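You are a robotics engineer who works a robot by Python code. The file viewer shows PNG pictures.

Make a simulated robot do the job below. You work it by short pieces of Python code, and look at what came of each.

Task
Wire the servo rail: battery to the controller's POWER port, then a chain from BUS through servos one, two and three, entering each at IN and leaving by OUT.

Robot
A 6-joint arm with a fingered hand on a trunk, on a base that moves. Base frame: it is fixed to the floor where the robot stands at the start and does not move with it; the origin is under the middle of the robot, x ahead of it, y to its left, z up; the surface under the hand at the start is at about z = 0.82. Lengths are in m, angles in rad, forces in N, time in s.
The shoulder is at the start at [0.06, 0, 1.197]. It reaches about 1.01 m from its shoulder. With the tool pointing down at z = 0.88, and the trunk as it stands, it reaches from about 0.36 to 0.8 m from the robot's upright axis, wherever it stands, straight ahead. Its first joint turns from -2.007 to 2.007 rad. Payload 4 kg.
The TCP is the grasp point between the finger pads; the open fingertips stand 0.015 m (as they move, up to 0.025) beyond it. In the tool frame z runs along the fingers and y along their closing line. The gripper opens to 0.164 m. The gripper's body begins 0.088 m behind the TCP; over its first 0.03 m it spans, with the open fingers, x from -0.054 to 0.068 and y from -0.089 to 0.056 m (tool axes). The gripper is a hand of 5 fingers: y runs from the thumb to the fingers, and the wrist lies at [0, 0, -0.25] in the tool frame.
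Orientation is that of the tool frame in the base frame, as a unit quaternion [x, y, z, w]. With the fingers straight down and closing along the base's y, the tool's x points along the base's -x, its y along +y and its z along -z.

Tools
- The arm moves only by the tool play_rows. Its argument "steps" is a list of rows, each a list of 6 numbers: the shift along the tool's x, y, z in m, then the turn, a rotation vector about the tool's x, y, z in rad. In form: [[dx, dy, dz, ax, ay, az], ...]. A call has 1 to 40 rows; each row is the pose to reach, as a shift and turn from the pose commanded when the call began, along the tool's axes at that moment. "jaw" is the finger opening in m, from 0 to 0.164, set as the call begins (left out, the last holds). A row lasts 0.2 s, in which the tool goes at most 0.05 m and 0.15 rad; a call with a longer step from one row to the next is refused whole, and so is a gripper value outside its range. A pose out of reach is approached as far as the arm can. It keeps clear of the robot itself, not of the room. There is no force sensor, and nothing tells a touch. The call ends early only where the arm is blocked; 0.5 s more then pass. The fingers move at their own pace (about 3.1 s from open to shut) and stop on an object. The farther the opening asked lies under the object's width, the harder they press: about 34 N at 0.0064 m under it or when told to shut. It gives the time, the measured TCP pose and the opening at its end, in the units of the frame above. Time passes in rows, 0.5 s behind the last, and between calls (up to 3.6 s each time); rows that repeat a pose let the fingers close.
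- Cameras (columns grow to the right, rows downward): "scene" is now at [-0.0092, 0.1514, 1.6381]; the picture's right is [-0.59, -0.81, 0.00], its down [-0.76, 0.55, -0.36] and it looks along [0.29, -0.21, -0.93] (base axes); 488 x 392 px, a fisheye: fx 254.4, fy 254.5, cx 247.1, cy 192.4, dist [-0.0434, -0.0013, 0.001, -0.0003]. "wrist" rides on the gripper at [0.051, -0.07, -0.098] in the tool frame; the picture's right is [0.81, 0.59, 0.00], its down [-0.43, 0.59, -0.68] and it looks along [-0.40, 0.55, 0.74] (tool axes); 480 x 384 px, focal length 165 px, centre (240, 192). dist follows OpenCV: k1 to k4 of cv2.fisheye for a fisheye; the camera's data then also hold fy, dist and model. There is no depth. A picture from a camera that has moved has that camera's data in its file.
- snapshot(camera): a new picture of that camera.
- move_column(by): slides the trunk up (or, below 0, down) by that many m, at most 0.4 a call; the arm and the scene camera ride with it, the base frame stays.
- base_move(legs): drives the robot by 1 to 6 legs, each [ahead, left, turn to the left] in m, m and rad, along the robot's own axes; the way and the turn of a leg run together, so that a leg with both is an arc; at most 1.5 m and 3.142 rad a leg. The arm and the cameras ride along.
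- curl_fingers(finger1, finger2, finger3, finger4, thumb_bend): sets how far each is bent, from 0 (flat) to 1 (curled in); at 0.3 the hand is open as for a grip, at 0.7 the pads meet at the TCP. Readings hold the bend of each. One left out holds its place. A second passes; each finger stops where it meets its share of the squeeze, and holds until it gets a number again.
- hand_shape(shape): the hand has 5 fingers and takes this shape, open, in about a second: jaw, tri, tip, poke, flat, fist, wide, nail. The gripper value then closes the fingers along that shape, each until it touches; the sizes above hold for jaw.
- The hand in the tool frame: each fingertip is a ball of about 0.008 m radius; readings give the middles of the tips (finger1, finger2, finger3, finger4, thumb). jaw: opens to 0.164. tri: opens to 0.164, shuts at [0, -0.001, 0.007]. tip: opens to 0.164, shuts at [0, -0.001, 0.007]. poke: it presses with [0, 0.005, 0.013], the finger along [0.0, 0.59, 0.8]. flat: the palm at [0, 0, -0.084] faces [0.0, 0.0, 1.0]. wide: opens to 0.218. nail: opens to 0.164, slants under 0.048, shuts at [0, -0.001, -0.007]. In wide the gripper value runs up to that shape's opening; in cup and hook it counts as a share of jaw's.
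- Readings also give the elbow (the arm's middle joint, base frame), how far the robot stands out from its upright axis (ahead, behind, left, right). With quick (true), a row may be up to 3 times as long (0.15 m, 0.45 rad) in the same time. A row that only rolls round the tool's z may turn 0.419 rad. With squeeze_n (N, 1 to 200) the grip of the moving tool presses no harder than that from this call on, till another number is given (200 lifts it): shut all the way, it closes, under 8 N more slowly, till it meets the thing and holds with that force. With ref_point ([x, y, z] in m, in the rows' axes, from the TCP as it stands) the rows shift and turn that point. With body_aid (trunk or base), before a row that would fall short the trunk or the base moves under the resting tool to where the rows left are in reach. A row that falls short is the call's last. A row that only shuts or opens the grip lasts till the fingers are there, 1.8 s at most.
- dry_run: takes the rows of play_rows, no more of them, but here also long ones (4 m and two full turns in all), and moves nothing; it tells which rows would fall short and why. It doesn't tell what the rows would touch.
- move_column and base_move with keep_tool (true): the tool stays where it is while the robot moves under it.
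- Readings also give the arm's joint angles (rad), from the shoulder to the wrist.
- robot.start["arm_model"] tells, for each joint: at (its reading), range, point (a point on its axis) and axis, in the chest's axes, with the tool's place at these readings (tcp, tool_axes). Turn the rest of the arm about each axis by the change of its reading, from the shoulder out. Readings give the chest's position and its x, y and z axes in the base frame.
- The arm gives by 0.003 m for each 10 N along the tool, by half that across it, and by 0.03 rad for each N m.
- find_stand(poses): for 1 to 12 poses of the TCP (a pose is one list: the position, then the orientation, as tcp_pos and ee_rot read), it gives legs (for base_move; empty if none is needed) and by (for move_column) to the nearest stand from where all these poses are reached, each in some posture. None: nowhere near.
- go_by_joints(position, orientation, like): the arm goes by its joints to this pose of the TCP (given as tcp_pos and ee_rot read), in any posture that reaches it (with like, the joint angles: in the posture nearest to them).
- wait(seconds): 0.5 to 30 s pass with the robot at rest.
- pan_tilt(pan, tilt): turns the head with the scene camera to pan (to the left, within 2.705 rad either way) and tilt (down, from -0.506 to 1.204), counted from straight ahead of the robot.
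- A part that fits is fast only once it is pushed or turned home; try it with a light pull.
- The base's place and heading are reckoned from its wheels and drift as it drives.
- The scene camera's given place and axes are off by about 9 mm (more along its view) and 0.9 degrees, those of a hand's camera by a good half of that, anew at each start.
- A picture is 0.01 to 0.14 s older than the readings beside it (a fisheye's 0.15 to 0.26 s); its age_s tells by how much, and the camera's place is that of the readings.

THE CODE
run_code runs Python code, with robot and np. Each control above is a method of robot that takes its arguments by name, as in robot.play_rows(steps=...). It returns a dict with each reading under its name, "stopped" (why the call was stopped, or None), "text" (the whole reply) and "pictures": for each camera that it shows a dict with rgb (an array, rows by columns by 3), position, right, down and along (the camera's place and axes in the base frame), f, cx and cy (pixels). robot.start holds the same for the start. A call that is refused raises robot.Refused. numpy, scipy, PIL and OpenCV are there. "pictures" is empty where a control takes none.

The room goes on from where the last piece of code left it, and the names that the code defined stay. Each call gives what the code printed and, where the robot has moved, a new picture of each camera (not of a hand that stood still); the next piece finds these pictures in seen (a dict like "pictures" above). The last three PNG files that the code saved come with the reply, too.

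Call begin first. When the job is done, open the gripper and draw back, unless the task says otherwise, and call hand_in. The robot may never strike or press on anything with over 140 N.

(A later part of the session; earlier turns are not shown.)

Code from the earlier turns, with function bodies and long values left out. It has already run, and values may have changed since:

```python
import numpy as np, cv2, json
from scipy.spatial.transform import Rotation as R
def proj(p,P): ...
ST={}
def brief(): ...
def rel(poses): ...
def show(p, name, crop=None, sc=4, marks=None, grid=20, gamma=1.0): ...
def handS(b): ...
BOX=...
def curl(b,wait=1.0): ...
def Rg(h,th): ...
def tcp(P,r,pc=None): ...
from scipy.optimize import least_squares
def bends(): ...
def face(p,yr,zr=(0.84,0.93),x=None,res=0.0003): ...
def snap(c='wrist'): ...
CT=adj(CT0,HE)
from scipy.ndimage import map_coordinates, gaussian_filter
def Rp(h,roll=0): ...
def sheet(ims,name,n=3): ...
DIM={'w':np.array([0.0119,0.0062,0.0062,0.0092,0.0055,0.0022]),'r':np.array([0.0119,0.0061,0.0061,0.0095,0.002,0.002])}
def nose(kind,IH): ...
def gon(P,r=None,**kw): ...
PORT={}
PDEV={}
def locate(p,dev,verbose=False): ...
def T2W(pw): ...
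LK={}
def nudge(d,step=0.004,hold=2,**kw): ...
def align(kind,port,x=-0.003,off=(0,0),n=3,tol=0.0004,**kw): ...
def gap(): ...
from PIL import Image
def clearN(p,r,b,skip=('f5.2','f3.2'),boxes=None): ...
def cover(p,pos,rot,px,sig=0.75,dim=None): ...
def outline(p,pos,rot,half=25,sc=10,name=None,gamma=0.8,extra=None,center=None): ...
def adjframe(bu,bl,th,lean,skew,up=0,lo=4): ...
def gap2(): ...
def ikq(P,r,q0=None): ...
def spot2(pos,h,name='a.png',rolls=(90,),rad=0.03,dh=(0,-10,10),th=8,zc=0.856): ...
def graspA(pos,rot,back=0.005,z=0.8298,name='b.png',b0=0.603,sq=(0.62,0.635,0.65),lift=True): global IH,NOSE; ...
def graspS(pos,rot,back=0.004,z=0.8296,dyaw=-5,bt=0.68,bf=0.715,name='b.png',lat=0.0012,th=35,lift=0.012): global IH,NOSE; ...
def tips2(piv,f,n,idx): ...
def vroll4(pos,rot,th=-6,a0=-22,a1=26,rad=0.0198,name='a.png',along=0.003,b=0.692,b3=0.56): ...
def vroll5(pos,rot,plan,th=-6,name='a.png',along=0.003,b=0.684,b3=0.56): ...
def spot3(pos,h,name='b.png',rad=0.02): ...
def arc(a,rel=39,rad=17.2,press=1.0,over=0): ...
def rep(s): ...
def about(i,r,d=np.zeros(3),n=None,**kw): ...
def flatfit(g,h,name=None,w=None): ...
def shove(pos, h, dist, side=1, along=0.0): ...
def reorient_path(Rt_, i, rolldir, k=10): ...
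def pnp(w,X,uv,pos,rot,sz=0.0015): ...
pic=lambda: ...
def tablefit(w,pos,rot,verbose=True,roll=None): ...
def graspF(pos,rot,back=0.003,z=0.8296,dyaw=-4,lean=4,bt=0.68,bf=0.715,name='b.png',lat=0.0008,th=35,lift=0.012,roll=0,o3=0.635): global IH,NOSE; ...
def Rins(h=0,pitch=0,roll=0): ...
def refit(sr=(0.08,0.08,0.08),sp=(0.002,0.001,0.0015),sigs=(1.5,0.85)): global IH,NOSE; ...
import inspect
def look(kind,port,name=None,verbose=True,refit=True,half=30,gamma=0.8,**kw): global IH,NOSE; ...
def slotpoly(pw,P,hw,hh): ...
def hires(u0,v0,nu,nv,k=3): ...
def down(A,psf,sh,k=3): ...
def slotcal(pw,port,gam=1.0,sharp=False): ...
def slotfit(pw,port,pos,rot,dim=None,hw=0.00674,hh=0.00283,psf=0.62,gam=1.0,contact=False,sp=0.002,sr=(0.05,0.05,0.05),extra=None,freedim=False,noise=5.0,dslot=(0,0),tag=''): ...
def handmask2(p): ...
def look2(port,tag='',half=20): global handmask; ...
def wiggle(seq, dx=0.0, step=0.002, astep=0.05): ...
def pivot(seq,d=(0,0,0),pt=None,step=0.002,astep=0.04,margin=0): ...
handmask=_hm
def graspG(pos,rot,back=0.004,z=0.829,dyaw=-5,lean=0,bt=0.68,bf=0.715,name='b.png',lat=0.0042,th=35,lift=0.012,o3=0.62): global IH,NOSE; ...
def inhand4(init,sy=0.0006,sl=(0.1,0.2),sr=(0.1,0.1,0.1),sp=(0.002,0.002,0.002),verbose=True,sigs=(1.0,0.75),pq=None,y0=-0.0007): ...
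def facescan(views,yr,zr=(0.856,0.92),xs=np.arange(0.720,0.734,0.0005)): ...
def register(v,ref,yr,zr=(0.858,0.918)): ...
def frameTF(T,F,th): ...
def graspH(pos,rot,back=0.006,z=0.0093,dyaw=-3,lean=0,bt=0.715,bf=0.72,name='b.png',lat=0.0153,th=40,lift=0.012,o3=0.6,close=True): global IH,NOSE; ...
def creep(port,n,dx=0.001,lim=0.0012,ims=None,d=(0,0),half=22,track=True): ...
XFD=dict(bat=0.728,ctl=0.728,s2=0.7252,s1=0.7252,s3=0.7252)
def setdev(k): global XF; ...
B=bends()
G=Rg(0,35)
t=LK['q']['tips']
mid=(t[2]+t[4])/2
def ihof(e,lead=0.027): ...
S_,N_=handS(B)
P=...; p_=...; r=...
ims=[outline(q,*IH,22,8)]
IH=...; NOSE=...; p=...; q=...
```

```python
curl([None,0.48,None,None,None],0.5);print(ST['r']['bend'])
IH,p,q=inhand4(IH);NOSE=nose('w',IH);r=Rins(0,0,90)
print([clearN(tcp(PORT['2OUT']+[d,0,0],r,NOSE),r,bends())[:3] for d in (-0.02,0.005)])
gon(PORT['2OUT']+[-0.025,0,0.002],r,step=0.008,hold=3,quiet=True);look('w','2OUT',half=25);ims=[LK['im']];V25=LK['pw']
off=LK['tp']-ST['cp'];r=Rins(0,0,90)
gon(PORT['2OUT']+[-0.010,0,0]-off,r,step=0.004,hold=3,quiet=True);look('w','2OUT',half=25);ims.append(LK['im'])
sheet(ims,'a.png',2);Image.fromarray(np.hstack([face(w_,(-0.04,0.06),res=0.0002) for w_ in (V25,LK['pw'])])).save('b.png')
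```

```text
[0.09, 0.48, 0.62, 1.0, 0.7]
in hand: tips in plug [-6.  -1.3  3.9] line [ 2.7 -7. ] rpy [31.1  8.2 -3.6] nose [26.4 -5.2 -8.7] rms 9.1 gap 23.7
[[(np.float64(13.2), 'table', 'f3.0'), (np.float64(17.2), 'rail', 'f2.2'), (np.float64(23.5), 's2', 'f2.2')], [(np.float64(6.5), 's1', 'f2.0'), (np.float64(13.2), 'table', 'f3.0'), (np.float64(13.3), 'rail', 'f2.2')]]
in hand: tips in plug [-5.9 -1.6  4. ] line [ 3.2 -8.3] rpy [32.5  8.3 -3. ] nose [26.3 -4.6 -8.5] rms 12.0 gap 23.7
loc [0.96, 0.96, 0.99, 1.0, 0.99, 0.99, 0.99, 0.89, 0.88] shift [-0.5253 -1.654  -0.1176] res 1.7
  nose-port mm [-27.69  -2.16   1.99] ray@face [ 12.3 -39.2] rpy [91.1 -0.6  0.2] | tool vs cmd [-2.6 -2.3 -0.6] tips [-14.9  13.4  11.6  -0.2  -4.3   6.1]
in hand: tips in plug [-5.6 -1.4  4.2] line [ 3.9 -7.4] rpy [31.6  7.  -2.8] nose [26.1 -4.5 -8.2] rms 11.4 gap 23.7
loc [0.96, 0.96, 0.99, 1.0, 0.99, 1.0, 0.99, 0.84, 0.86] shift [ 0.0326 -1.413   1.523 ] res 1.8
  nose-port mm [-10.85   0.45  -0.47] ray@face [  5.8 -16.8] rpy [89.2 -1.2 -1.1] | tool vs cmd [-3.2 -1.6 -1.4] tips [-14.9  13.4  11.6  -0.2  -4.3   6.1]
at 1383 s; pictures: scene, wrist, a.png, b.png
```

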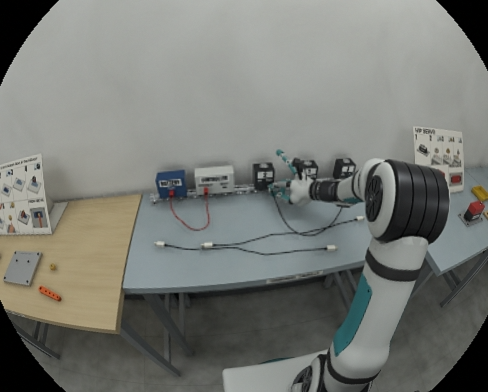

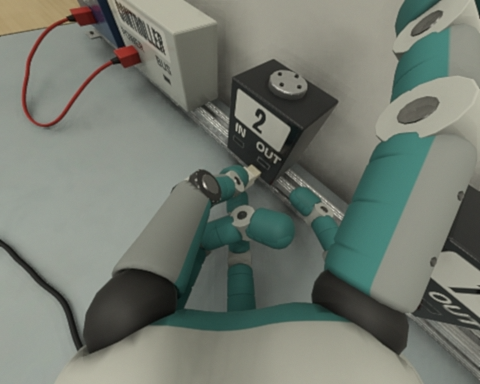

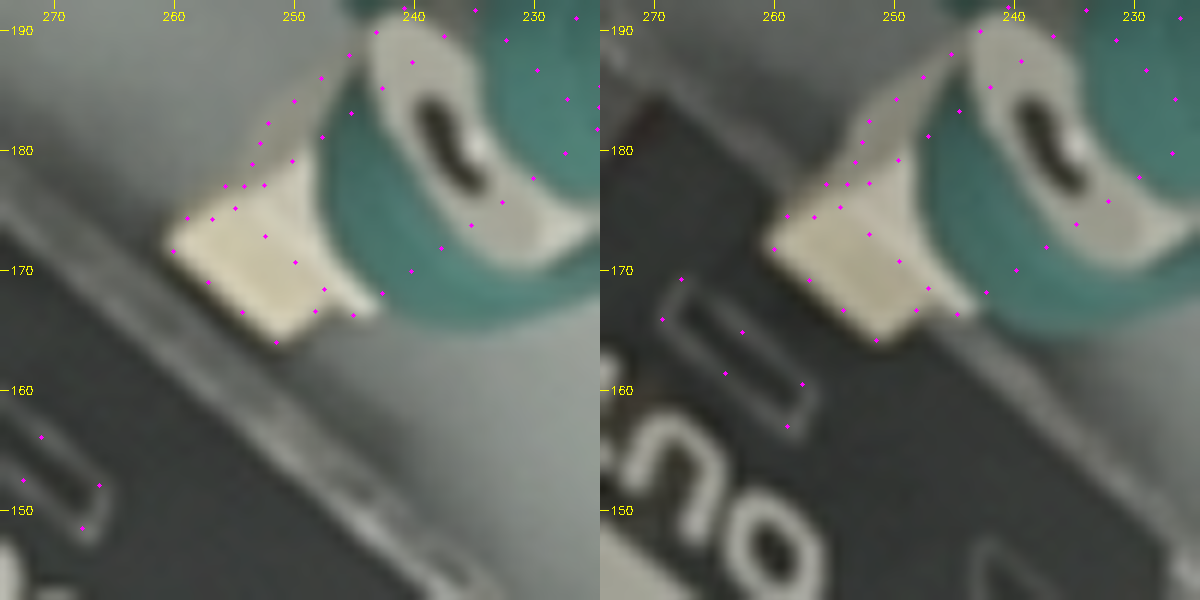

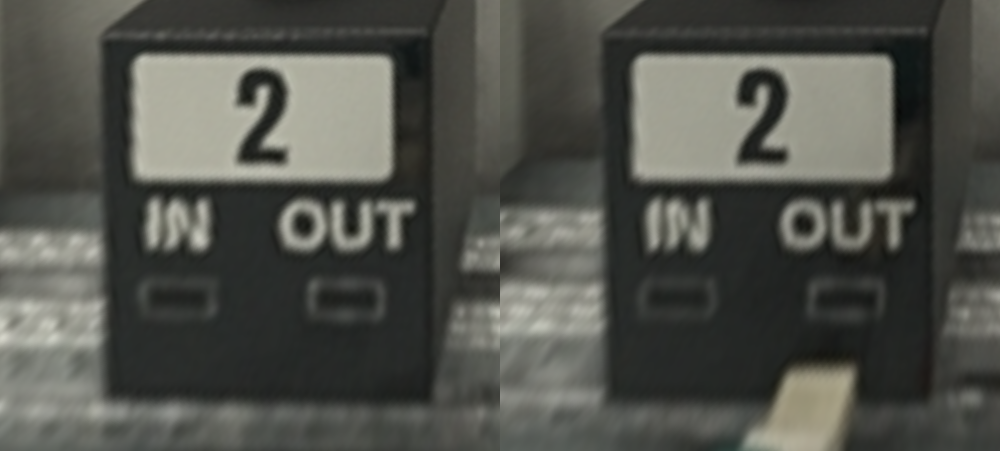

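```python
align('w','2OUT',x=-0.0035,half=22,n=2);ims=[LK['im']]
creep('2OUT',8,ims=ims,d=(0,0),lim=0.0012);sheet(ims[-6:],'a.png',3)
```

```text
in hand: tips in plug [-5.7 -1.6  3.7] line [ 3.9 -6.6] rpy [30.9  8.2 -2.2] nose [26.1 -4.4 -8.3] rms 13.7 gap 23.7
  nose-port mm [-2.89  0.47  0.82] ray@face [ 1.9 -3.6] rpy [88.6 -1.   0.4] | tool vs cmd [-2.6 -1.4 -0.6] tips [-14.9  13.4  11.6  -0.2  -4.3   6.1]
in hand: tips in plug [-5.8 -1.2  3.5] line [ 4.9 -4.7] rpy [29.1  7.7 -1.4] nose [26.2 -4.6 -8.2] rms 10.8 gap 23.7
  nose-port mm [-3.35 -0.68 -0.48] ray@face [ 1.  -5.5] rpy [86.6 -1.9  0.3] | tool vs cmd [-2.5 -1.8 -1.1] tips [-14.9  13.4  11.6  -0.2  -4.3   6.1]
in hand: tips in plug [-5.8 -1.2  3.5] line [ 4.9 -4.4] rpy [28.8  7.7 -1.3] nose [26.2 -4.6 -8.2] rms 10.9 gap 23.7
  nose-port mm [-3.32 -0.67 -0.5 ] ray@face [ 1.  -5.5] rpy [86.3 -2.   0.3] | tool vs cmd [-3.5 -2.1 -1.3] tips [-14.9  13.4  11.6  -0.2  -4.3   6.1]
in hand: tips in plug [-5.7 -1.1  3.4] line [ 5.1 -4.3] rpy [28.7  7.5 -1.3] nose [26.1 -4.6 -8.1] rms 10.4 gap 23.7
  nose-port mm [-1.97 -0.31 -0.54] ray@face [ 0.7 -3.5] rpy [86.2 -2.1  0.2] | tool vs cmd [-3.1 -2.  -1.6] tips [-14.9  13.4  11.6  -0.2  -4.3   6.1]
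in hand: tips in plug [-5.2 -1.3  2.8] line [ 5.4 -4.8] rpy [30.9 10.   0.2] nose [25.2 -4.2 -8.7] rms 13.1 gap 24.2
  nose-port mm [-1.92 -0.09  0.48] ray@face [ 0.9 -2.5] rpy [88.1 -2.   3.1] | tool vs cmd [-3.3 -2.8 -0.8] tips [-15.5  13.5  12.   -0.2  -4.3   6.1]
in hand: tips in plug [-5.1 -1.4  2.8] line [ 5.4 -5.5] rpy [31.7 10.3  0.2] nose [25.1 -4.1 -8.7] rms 13.3 gap 24.2
  nose-port mm [-2.01 -0.03  0.63] ray@face [ 1.  -2.4] rpy [88.8 -1.9  3.4] | tool vs cmd [-4.2 -2.8 -0.5] tips [-15.5  13.5  12.   -0.2  -4.3   6.1]
in hand: tips in plug [-5.  -1.   2.6] line [ 7.1 -6.5] rpy [32.9 10.8  0.2] nose [24.6 -4.3 -8.9] rms 9.8 gap 24.1
  nose-port mm [-1.8  -0.09  0.34] ray@face [ 0.8 -2.5] rpy [90.  -1.4  3.9] | tool vs cmd [-4.5 -3.  -0. ] tips [-16.   13.1  11.4  -0.2  -4.3   6.1]
shifted [-1.5  0.8 -0.3]
at 1388 s; pictures: scene, wrist, a.png
```

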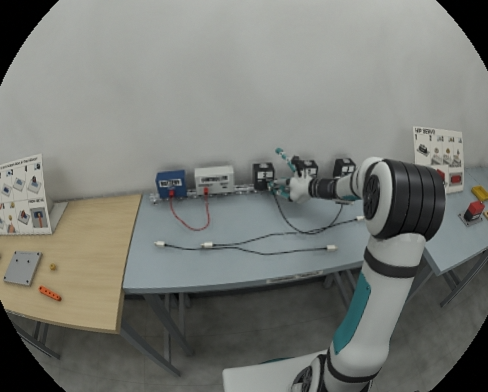

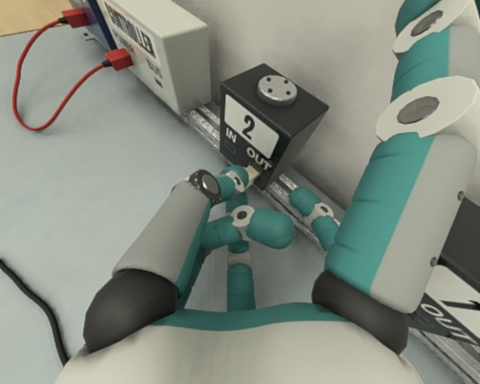

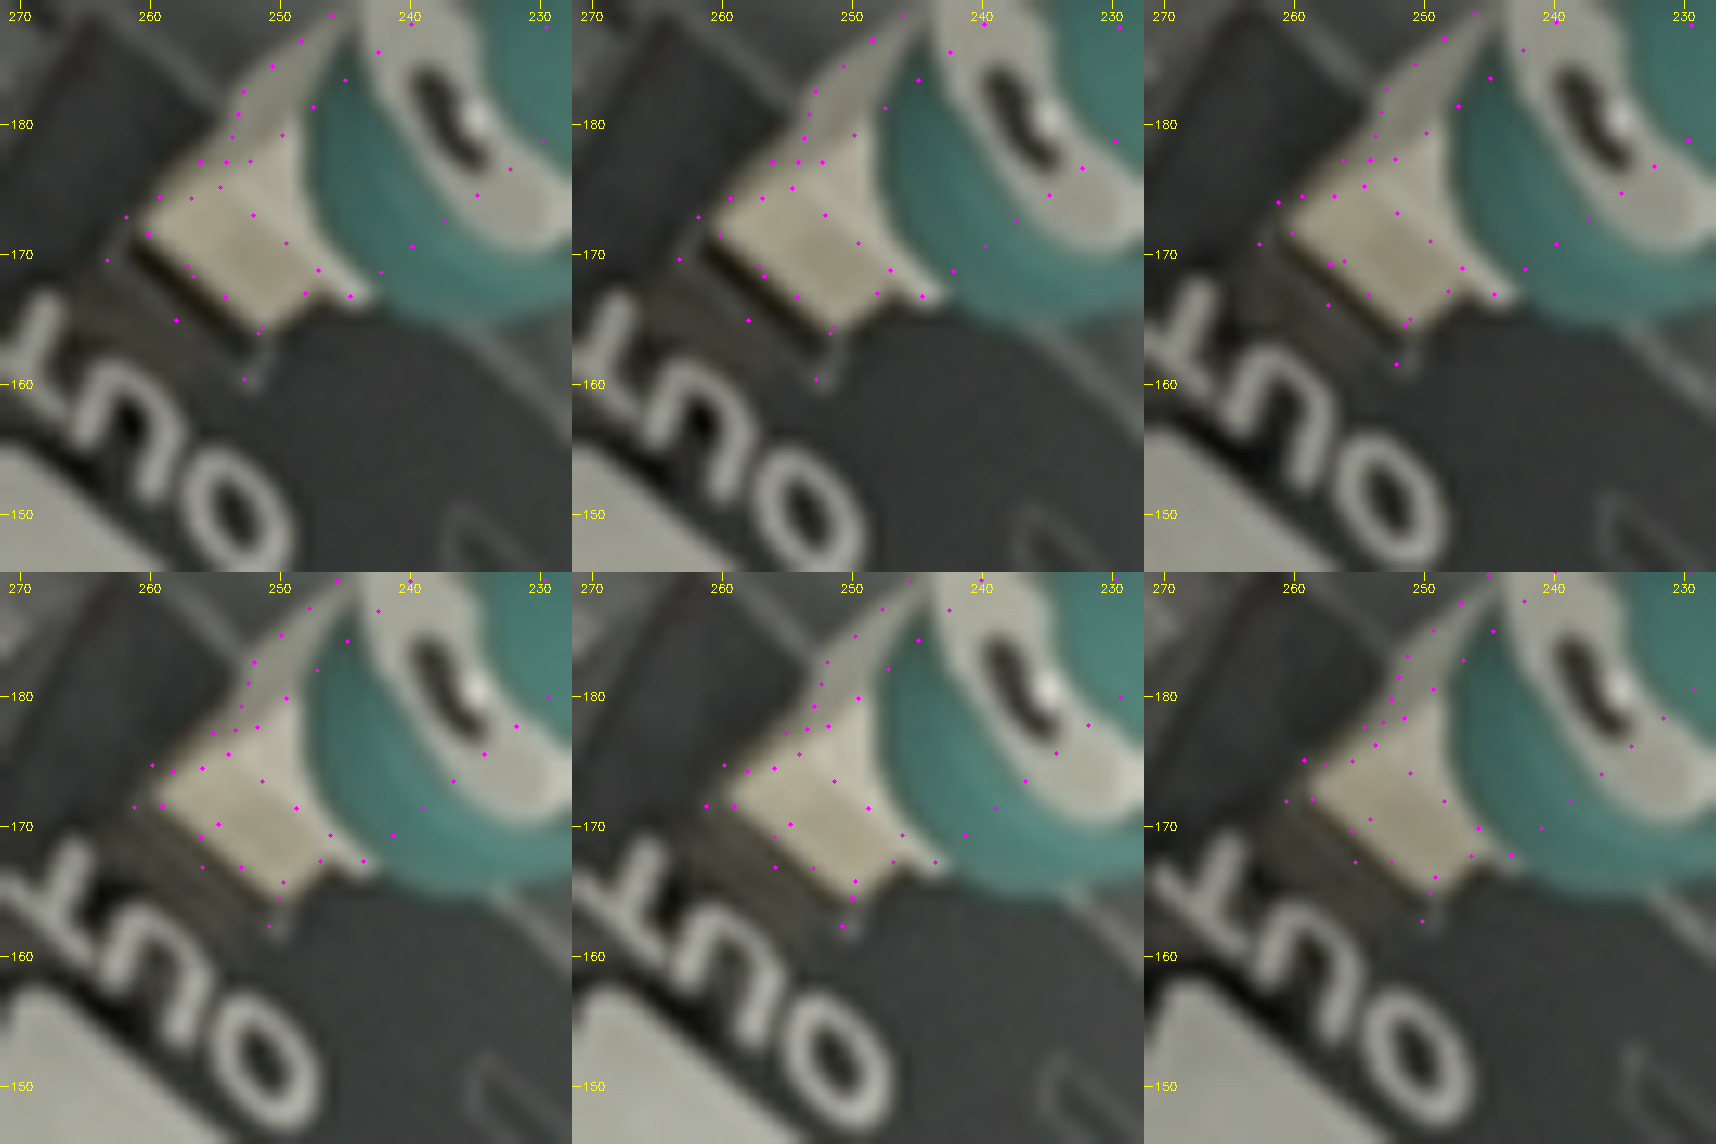

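```python
nudge([-0.0055,0,0],step=0.003);look('w','2OUT',half=22,verbose=False)
e=LK['e'];nudge([0,-0.001-e[1],0.0029-e[2]]);look('w','2OUT',half=22,verbose=False)
e=LK['e'];nudge([0,-0.7*(0.001+e[1]),0.7*(0.0029-e[2])]);look('w','2OUT',half=22,verbose=False);ims=[LK['im']]
def creep(port,n,dx=0.001,lim=0.0012,ims=None,d=(0,0),half=22,xc=0.0):
    N0=NOSE.copy();t0=LK['q']['tips'][[2,4]].copy()
    for i in range(n):
        e=LK['e'];c=-0.5*(e[1:]-np.array(d)) if e[0]<xc-0.001 else np.zeros(2)
        nudge([dx,*np.clip(c,-0.0006,0.0006)]);look('w',port,verbose=False,half=half,sp=(0.0008,)*3)
        if ims is not None: ims.append(LK['im'])
        if np.linalg.norm(NOSE-N0)>lim*1.5 or LK['tr'].apply(NOSE-N0)[0]<-lim or abs(LK['q']['tips'][[2,4]]-t0).max()>0.0025: print('shifted',(LK['tr'].apply(NOSE-N0)*1000).round(1));break
creep('2OUT',8,ims=ims,d=(-0.001,0.0029),lim=0.0012,xc=-0.002);sheet(ims[-6:],'a.png',3)
```

```text
in hand: tips in plug [-5.4 -1.3  3.3] line [ 4.  -6.3] rpy [30.8  8.1 -0.7] nose [26.  -4.5 -8.2] rms 12.0 gap 24.2
  nose-port mm [-4.1   0.29  0.09] ray@face [ 2.3 -6.1] rpy [88.2 -2.3  1. ] | tool vs cmd [-2.6 -1.8 -0.8] tips [-14.9  14.   12.1  -0.2  -4.3   6.1]
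in hand: tips in plug [-5.5 -1.2  3.5] line [ 3.7 -6.1] rpy [30.6  8.  -1.1] nose [26.1 -4.6 -8.4] rms 12.5 gap 24.2
  nose-port mm [-4.42 -1.26  1.88] ray@face [ 0.9 -4.8] rpy [88.  -1.9  0.7] | tool vs cmd [-3.1 -2.1 -1.5] tips [-14.9  14.   12.1  -0.2  -4.3   6.1]
in hand: tips in plug [-5.3 -1.3  3.4] line [ 4.4 -6.2] rpy [30.8  7.8 -0.5] nose [25.9 -4.3 -8.1] rms 13.4 gap 24.2
  nose-port mm [-4.72 -0.76  3.32] ray@face [ 1.6 -3.8] rpy [88.1 -2.6  0.9] | tool vs cmd [-3.1 -1.8 -1.2] tips [-14.9  14.   12.1  -0.2  -4.3   6.1]
in hand: tips in plug [-5.4 -1.2  3.2] line [ 4.7 -5.4] rpy [30.   7.6 -0.2] nose [26.  -4.4 -7.9] rms 11.7 gap 24.2
  nose-port mm [-3.77 -0.7   3.3 ] ray@face [ 1.2 -2.4] rpy [87.2 -2.9  0.9] | tool vs cmd [-3.2 -1.4 -1. ] tips [-14.9  14.   12.1  -0.2  -4.3   6.1]
in hand: tips in plug [-5.3 -1.4  3.7] line [ 3.2 -5.8] rpy [30.1  7.5 -1.9] nose [26.  -4.7 -8.3] rms 11.9 gap 24.2
  nose-port mm [-2.09 -1.48  2.87] ray@face [-0.4 -0.3] rpy [87.7 -1.6 -0.1] | tool vs cmd [-2.6 -2.1 -0.8] tips [-14.9  14.   12.1  -0.2  -4.3   6.1]
in hand: tips in plug [-5.9 -1.1  2.7] line [ 2.2 -5.5] rpy [31.2 12.8 -3.2] nose [ 25.4  -6.  -10.2] rms 11.0 gap 24.5
  nose-port mm [-1.13 -0.59  1.25] ray@face [-0.  -0.5] rpy [89.   2.4  3.7] | tool vs cmd [-2.4 -2.2 -0.3] tips [-16.   13.5  11.8  -0.2  -4.3   6.1]
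shifted [-0.1  0.9 -2.6]
at 1392 s; pictures: scene, wrist, a.png
```

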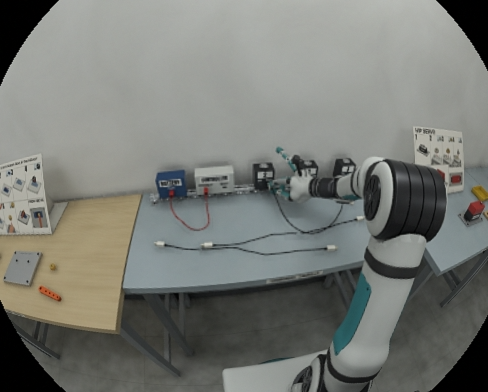

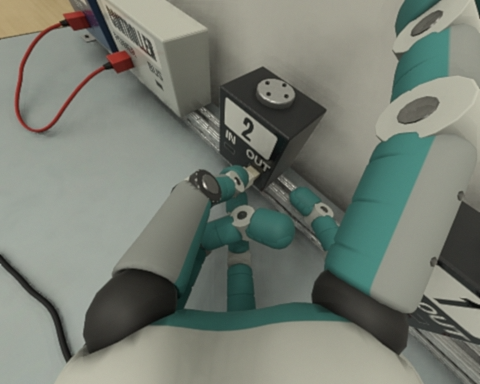

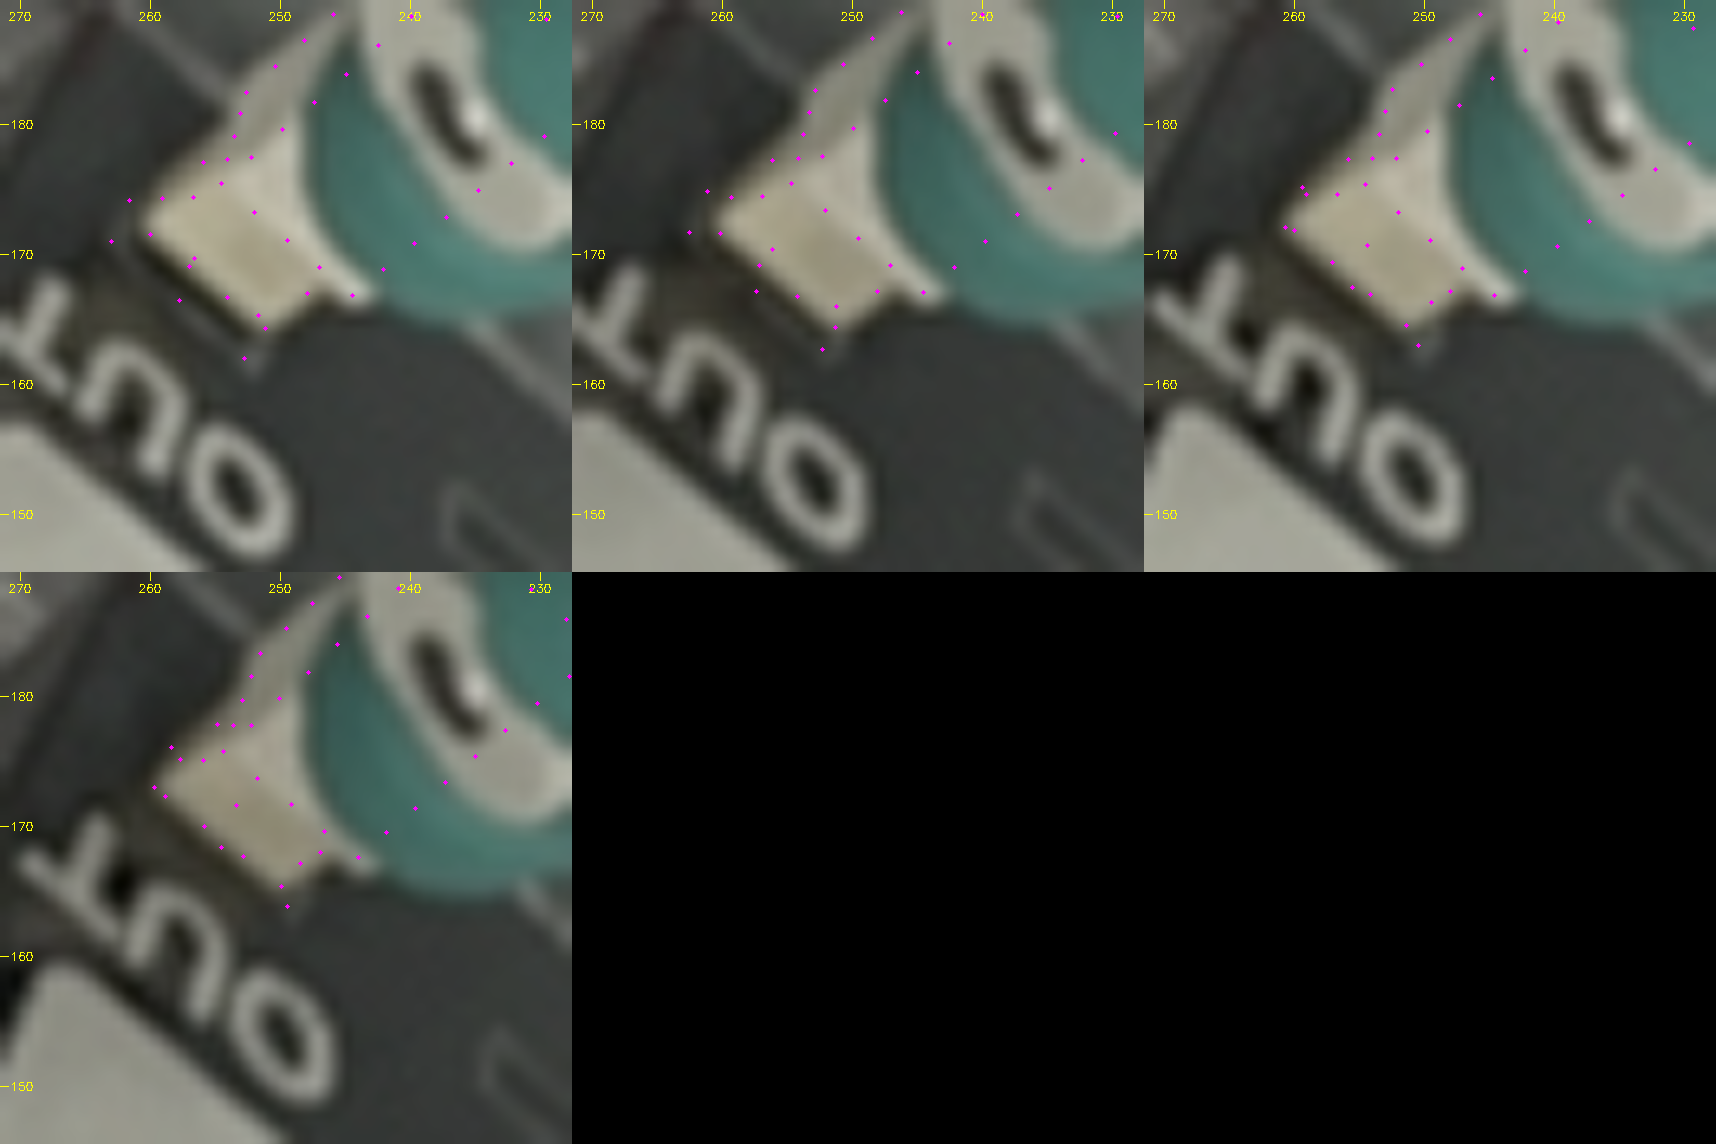

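```python
def facefit(pw,port,rot,nl0,yz0=(0,0),sr=(0.04,0.05,0.04),sig=0.7,band=2,noise=8.0,syz=0.002,mid=None,rot0=None):
    P=PORT[port];M=handmask(pw);dim=DIM['w'].copy();rot0=rot if rot0 is None else rot0
    def un(x):
        r=rot0*R.from_rotvec(x[2:5]);d=dim.copy();d[3]=max(x[5],0.0002);return P+[0,x[0],x[1]]-r.apply([d[0]+x[5],0,0]),r,d
    x=np.r_[yz0,(rot0.inv()*rot).as_rotvec(),nl0]
    for sg,bw in ((1.1,3),(sig,band)):
        pos,r,d=un(x);c=proj(pw,pos+r.apply([0.004,0,0])).astype(int)
        U,V_=np.meshgrid(np.arange(c[0]-30,c[0]+30),np.arange(c[1]-30,c[1]+30));px=np.stack([U.ravel(),V_.ravel()],1).astype(float)
        sil=(cover(pw,pos,r,px,0.5,d).sum(1)>0.4).reshape(U.shape).astype(np.uint8)
        roi=(cv2.dilate(sil,cv2.getStructuringElement(cv2.MORPH_ELLIPSE,(2*bw+1,)*2))>0)&~M[V_,U]|(cv2.dilate(sil,cv2.getStructuringElement(cv2.MORPH_ELLIPSE,(2*bw+1,)*2))>0)&(pw['rgb'][V_,U].max(-1)<45)&(np.hypot(*(px-proj(pw,P)).T).reshape(U.shape)<10);px=px[roi.ravel()]
        ex=np.sqrt(max(sg**2-0.62**2,0.01));W_=np.zeros((384,480));W_[V_[roi],U[roi]]=1;W_=np.maximum(W_,~M);im=gaussian_filter(pw['rgb'].astype(float)*W_[...,None],(ex,ex,0))/(gaussian_filter(W_,ex)[...,None]+1e-6)
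        Y=im[px[:,1].astype(int),px[:,0].astype(int)];Y=np.c_[Y.mean(1),2.5*(Y[:,0]-Y[:,2])];q=(px-px.mean(0))/15;a_=proj(pw,pos+r.apply([0.02,0,0]))-proj(pw,pos);qa=(q@(a_/np.linalg.norm(a_)))[:,None]
        def res(x):
            p_,r_,d_=un(x);C=cover(pw,p_,r_,px,sg,d_);bg=np.clip(1-C.sum(1),0,1)[:,None]
            D=np.hstack([C,bg,bg*q,bg*q**2,bg*q[:,:1]*q[:,1:],0.3*C[:,:6]*(qa-(C[:,:6]*qa).sum(0)/(C[:,:6].sum(0)+1e-6))]);mu=Y.mean(0);co=np.linalg.solve(D.T@D+0.02*np.eye(D.shape[1]),D.T@(Y-mu));return D@co+mu-Y
        def f(x):
            e=res(x).ravel()/noise;e=np.sign(e)*np.sqrt(2*np.log1p(e*e/2));return np.r_[e,x[:2]/syz,x[2:5]/sr,(x[5]-nl0)/0.003]
        so=least_squares(f,x,x_scale=[0.001,0.001,0.05,0.05,0.05,0.001],max_nfev=25);x=so.x
    pos,r,d=un(x);return pos,r,x[5],x[:2],res(x)[:,0].std(),d
def look3(port,rot=None,nl=None,half=22,**kw):
    p=snap();pw=locate(p,PDEV[port]);tp_,tr=T2W(pw)
    rot=LK['rot'] if rot is None else rot;nl=LK['nl'] if nl is None else nl
    pos,rot,nl,yz,rms,d=facefit(pw,port,rot,nl,**kw);t=p['tips'];D0=DIM['w'];DIM['w']=d
    im=outline(pw,pos,rot,half,int(300/half),extra=proj(pw,np.array([PORT[port]+[0,a*0.0066,b*0.0027] for a in(-1,1) for b in(-1,1)])),center=(250,172));DIM['w']=D0
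    print('visible %.2f'%(nl*1000),'yz',(yz*1000).round(2),'rpy',(rot*Rp(0,-90)).as_euler('xyz',degrees=True).round(1),'rms %.1f'%rms,'| tool vs cmd',((tp_-ST['cp'])*1000).round(1),'rd',((ST['p']-ST['cp'])*1000).round(1),'tips',*[((tp_+tr.apply(t[i])-PORT[port])*1000).round(1) for i in(2,4)])
    LK.update(pw=pw,tp=tp_,tr=tr,rot=rot,pos=pos,nl=nl,im=im,tips=t);return nl
ims=[];look3('2OUT',Rp(0,90),0.0088);ims.append(LK['im'])
for i in range(3):
    nudge([0.001,0,0.0002]);look3('2OUT');ims.append(LK['im'])
sheet(ims,'a.png',2)
```

```text
visible 7.78 yz [-0.16  0.08] rpy [-1.6 -4.6  2.3] rms 11.6 | tool vs cmd [-2.4 -2.2 -0.3] rd [-1.5 -2.4  0.3] tips [-28.5  -6.5 -10.8] [-26.7  -3.6  13.4]
visible 7.23 yz [-0.03  0.41] rpy [-1.5 -8.3  2.1] rms 11.4 | tool vs cmd [-3.4 -2.2 -0.4] rd [-2.5 -2.3  0.3] tips [-28.4  -6.5 -10.7] [-26.6  -3.6  13.6]
visible 6.77 yz [0.07 0.87] rpy [ -0.8 -10.8   1.8] rms 10.7 | tool vs cmd [-3.8 -2.  -0.7] rd [-2.9 -2.   0. ] tips [-27.9  -6.2 -10.5] [-26.   -3.4  13.4]
visible 6.21 yz [0.25 1.17] rpy [  0.5 -12.1   1.3] rms 11.0 | tool vs cmd [-4.1 -1.7 -0.9] rd [-3.1 -1.5 -1.6] tips [-27.2  -5.8 -10.5] [-25.3  -3.1  13.5]
at 1395 s; pictures: scene, wrist, a.png
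```

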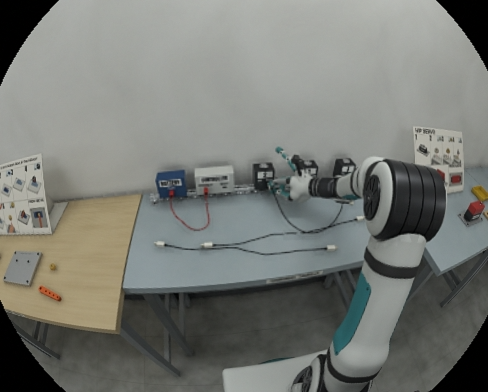

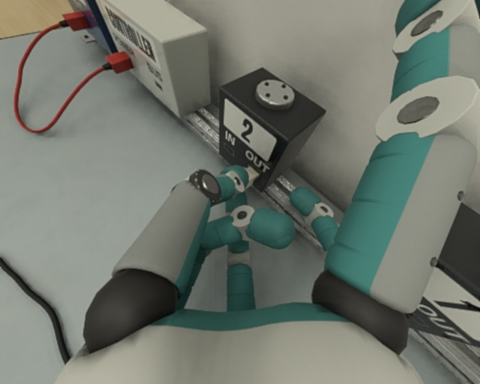

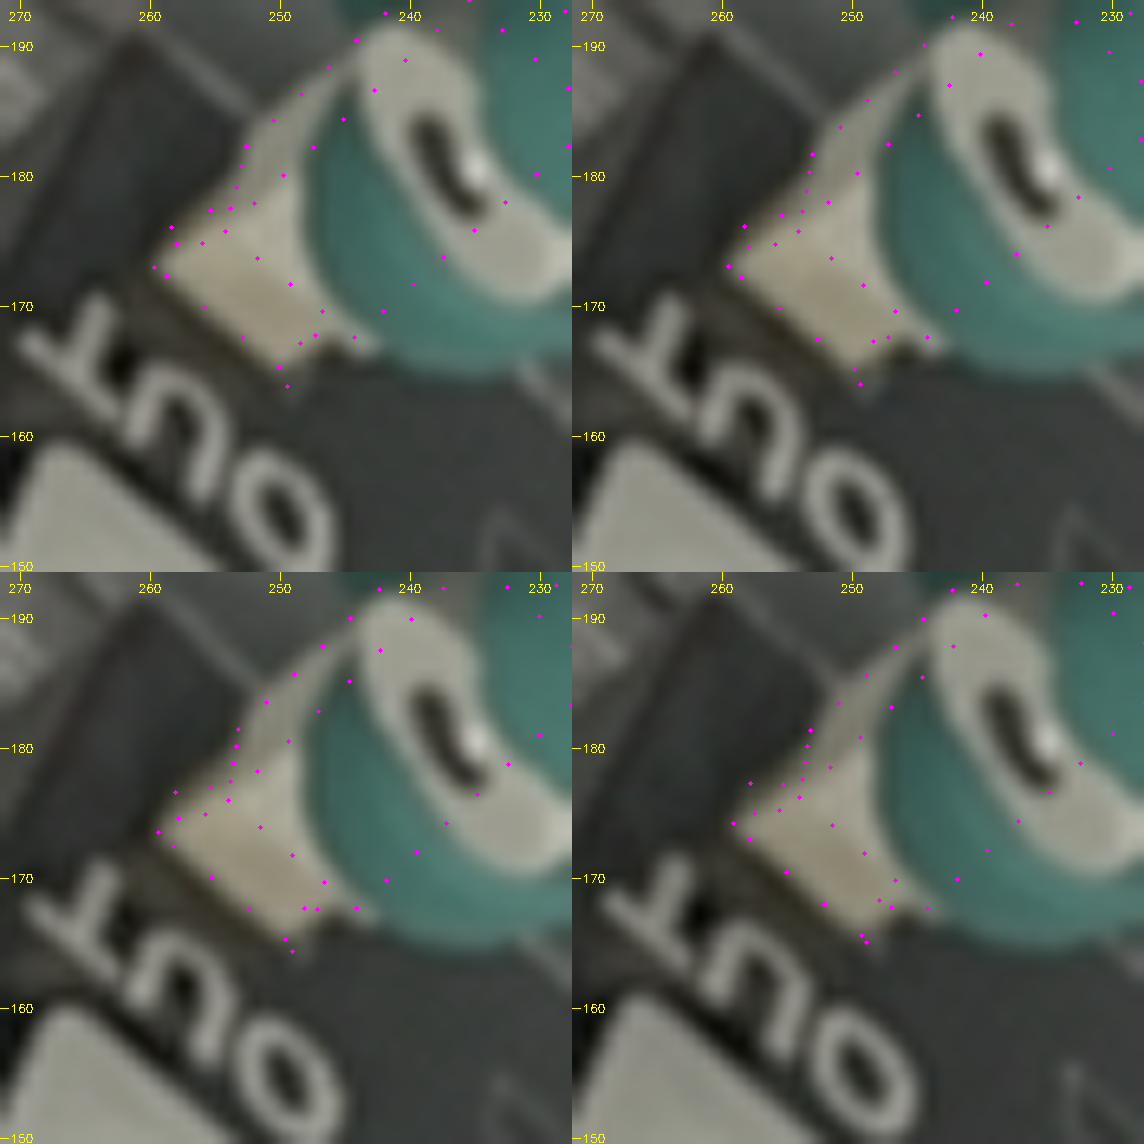

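```python
src=inspect.getsource(facefit).replace("(x[5]-nl0)/0.003]","(x[5]-nl0)/0.003,[] if mid is None else [(un(x)[1].inv().apply(mid-un(x)[0])[1]-0.0)/0.0001]]");exec(src);FACEFIT_SRC=src
def look3(port,rot=None,nl=None,half=22,held=True,**kw):
    p=snap();pw=locate(p,PDEV[port]);tp_,tr=T2W(pw);t=p['tips'];mid=tp_+tr.apply((t[2]+t[4])/2)
    rot=LK['rot'] if rot is None else rot;nl=LK['nl'] if nl is None else nl
    pos,rot,nl,yz,rms,d=facefit(pw,port,rot,nl,mid=mid+[0,0,-MZ] if held else None,rot0=Rp(0,90),**{'sr':(0.04,0.06,0.03),**kw});D0=DIM['w'];DIM['w']=d
    im=outline(pw,pos,rot,half,int(300/half),extra=proj(pw,np.array([PORT[port]+[0,a*0.0066,b*0.0027] for a in(-1,1) for b in(-1,1)])),center=(250,172));DIM['w']=D0
    print('visible %.2f'%(nl*1000),'yz',(yz*1000).round(2),'rpy',(rot*Rp(0,-90)).as_euler('xyz',degrees=True).round(1),'rms %.1f'%rms,'| tool vs cmd',((tp_-ST['cp'])*1000).round(1),'tips',*[((tp_+tr.apply(t[i])-PORT[port])*1000).round(1) for i in(2,4)],'in plug',(rot.inv().apply(mid-pos)*1000).round(1))
    LK.update(pw=pw,tp=tp_,tr=tr,rot=rot,pos=pos,nl=nl,im=im,tips=t,mid=mid);return nl
MZ=0.001
ims=[];look3('2OUT',Rp(0,90),0.007);ims.append(LK['im'])
circ_=lambda a,b:[(a,0,0,0,0),(0,b,0,0,0),(-a,0,0,0,0),(0,-b,0,0,0),(0,0,0,0,0)]
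for i in range(3):
    wiggle(circ_(1.3,1.0),dx=0.0007);look3('2OUT');ims.append(LK['im'])
sheet(ims,'a.png',2)
```

```text
visible 7.44 yz [0.03 0.46] rpy [-0.  0.  3.] rms 13.1 | tool vs cmd [-4.1 -1.7 -0.9] tips [-27.2  -5.8 -10.5] [-25.3  -3.1  13.5] in plug [-7.   1.   3.1]
visible 6.54 yz [-0.11  0.48] rpy [-0.6  0.4  2.6] rms 12.9 | tool vs cmd [-3.2 -2.4 -0.7] tips [-25.6  -6.5 -10.3] [-23.7  -3.7  13.7] in plug [-6.3  1.   3.9]
visible 2.61 yz [-0.23  1.05] rpy [3.9 0.9 4.9] rms 8.7 | tool vs cmd [-3.4 -2.3 -0.1] tips [-25.1  -6.5  -9.7] [-23.2  -3.7  14.2] in plug [-9.9  1.   2.7]
visible 2.05 yz [0.03 0.48] rpy [3.5 1.4 5. ] rms 9.4 | tool vs cmd [-3.  -1.9 -0.2] tips [-25.   -4.5 -10.2] [-22.2  -3.3  14.1] in plug [-9.8  1.   1.8]
at 1399 s; pictures: scene, wrist, a.png
```

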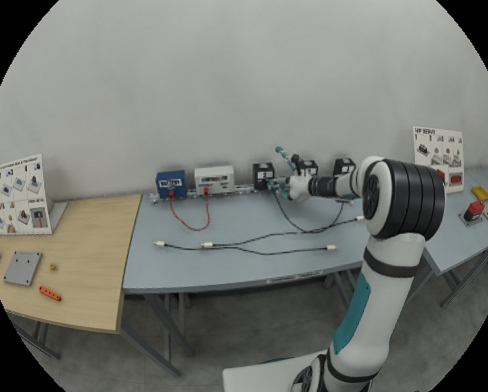

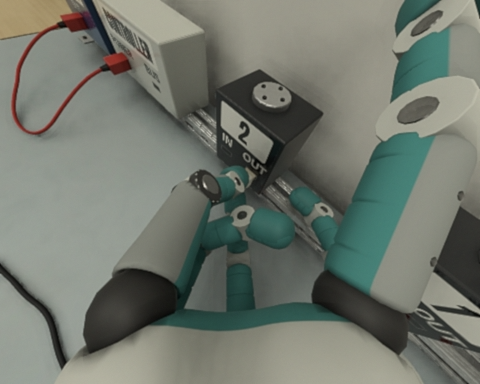

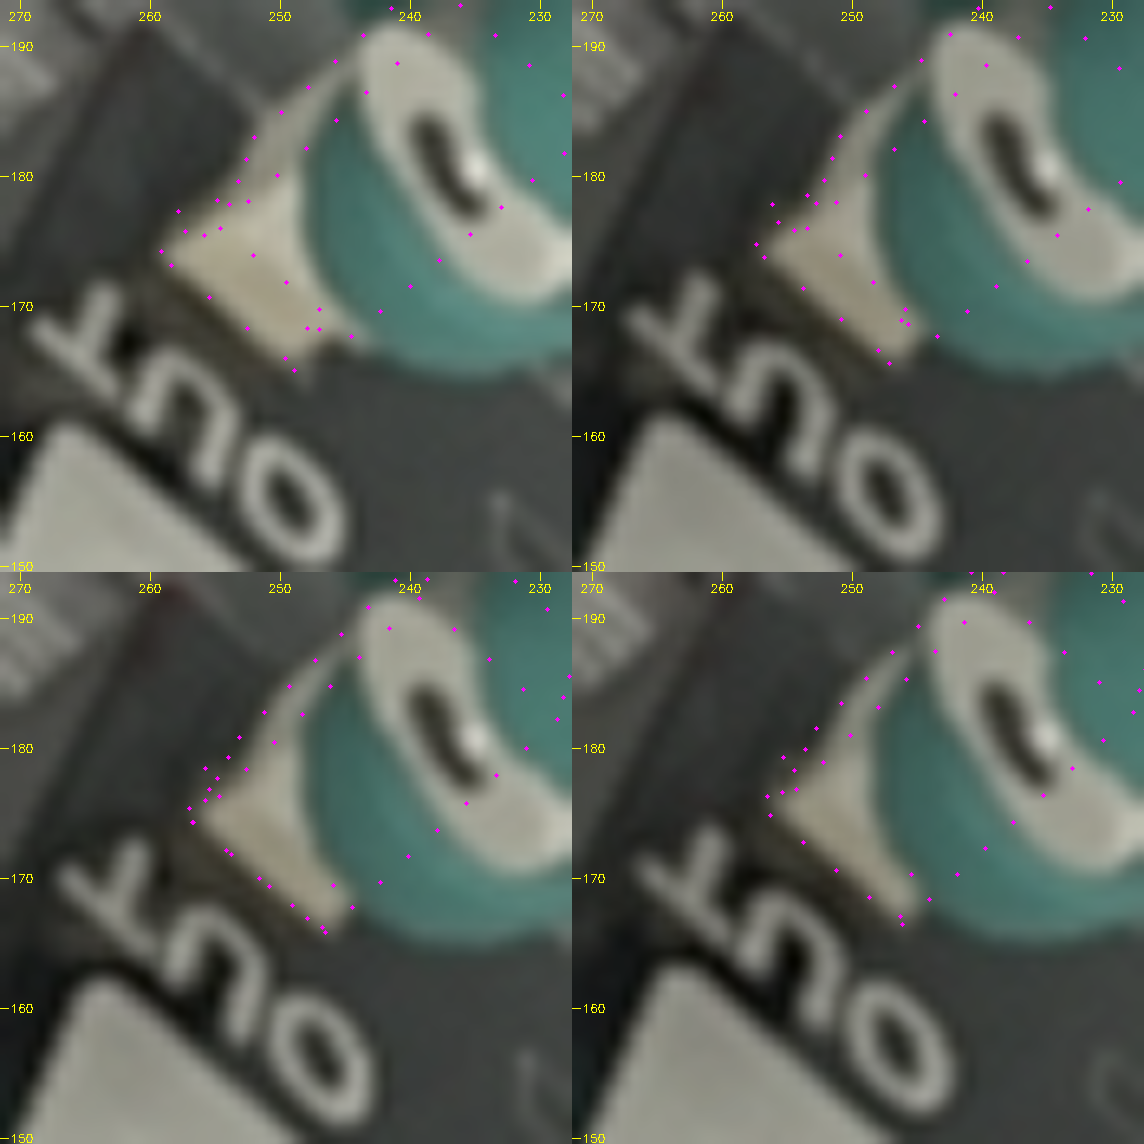

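```python
def pic3(port,half=22,c=(250,174)):
    p=snap();pw=locate(p,PDEV[port]);tp_,tr=T2W(pw);t=p['tips'];LK.update(pw=pw,tp=tp_,tr=tr,tips=t)
    print('tool vs cmd',((tp_-ST['cp'])*1000).round(1),'tips',*[((tp_+tr.apply(t[i])-PORT[port])*1000).round(1) for i in(2,4)],ST['r']['bend'],gap())
    return show(p,None,(c[0]-half,c[1]-half,c[0]+half,c[1]+half),int(250/half),grid=10,gamma=0.8)
ims=[]
nudge([0.0016,0.0003,-0.0004]);ims.append(pic3('2OUT'))
for b in (0.67,0.65):
    curl([None,None,b,None,None],0);ims.append(pic3('2OUT'))
sheet(ims,'a.png',3)
```

```text
tool vs cmd [-4.3 -2.7 -0.2] tips [-24.6  -5.  -10.6] [-21.8  -3.7  13.7] [0.09, 0.48, 0.62, 1.0, 0.7] 24.5
tool vs cmd [-2.9 -2.4 -0.3] tips [-19.  -12.9 -14.3] [-18.8  -6.   11.3] [0.09, 0.48, 0.6, 1.0, 0.7] 26.5
tool vs cmd [-3.1 -2.6 -0.2] tips [-21.7 -13.4  -7.1] [-18.8  -6.3  10.4] [0.09, 0.48, 0.64, 1.0, 0.71] 19.1
at 1402 s; pictures: scene, wrist, a.png
```

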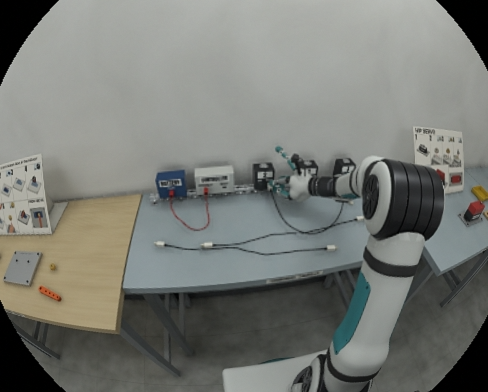

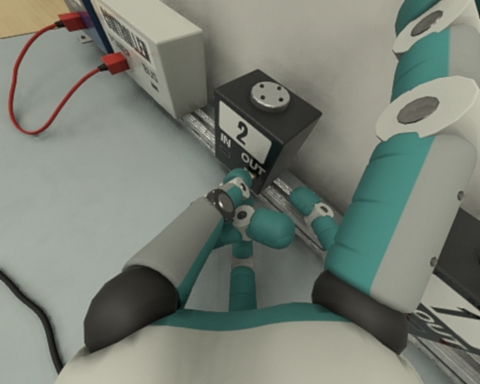

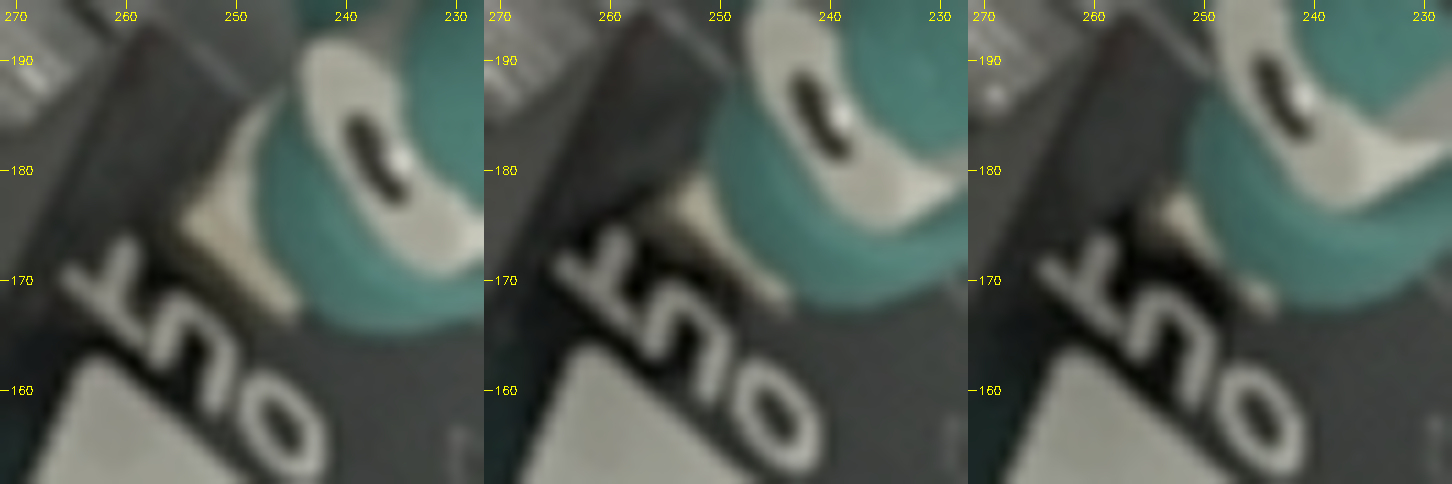

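```python
ims=[]
curl([None,None,0.58,None,0.66],0);ims.append(pic3('2OUT'))
nudge([-0.014,0,0.001],step=0.004);ims.append(pic3('2OUT'))
sheet(ims,'a.png',3);show(LK['pw'],'b.png',(200,130,300,230),8,grid=10,gamma=0.8)
```

```text
tool vs cmd [-2.9 -2.  -0.7] tips [-24.4 -17.2 -22.4] [-23.5   5.6  21. ] [0.09, 0.48, 0.57, 1.0, 0.67] 49.0
tool vs cmd [-1.8 -2.6 -1. ] tips [-37.3 -17.9 -21.8] [-36.3   5.   21.6] [0.09, 0.48, 0.57, 1.0, 0.66] 49.0
at 1404 s; pictures: scene, wrist, a.png, b.png
```

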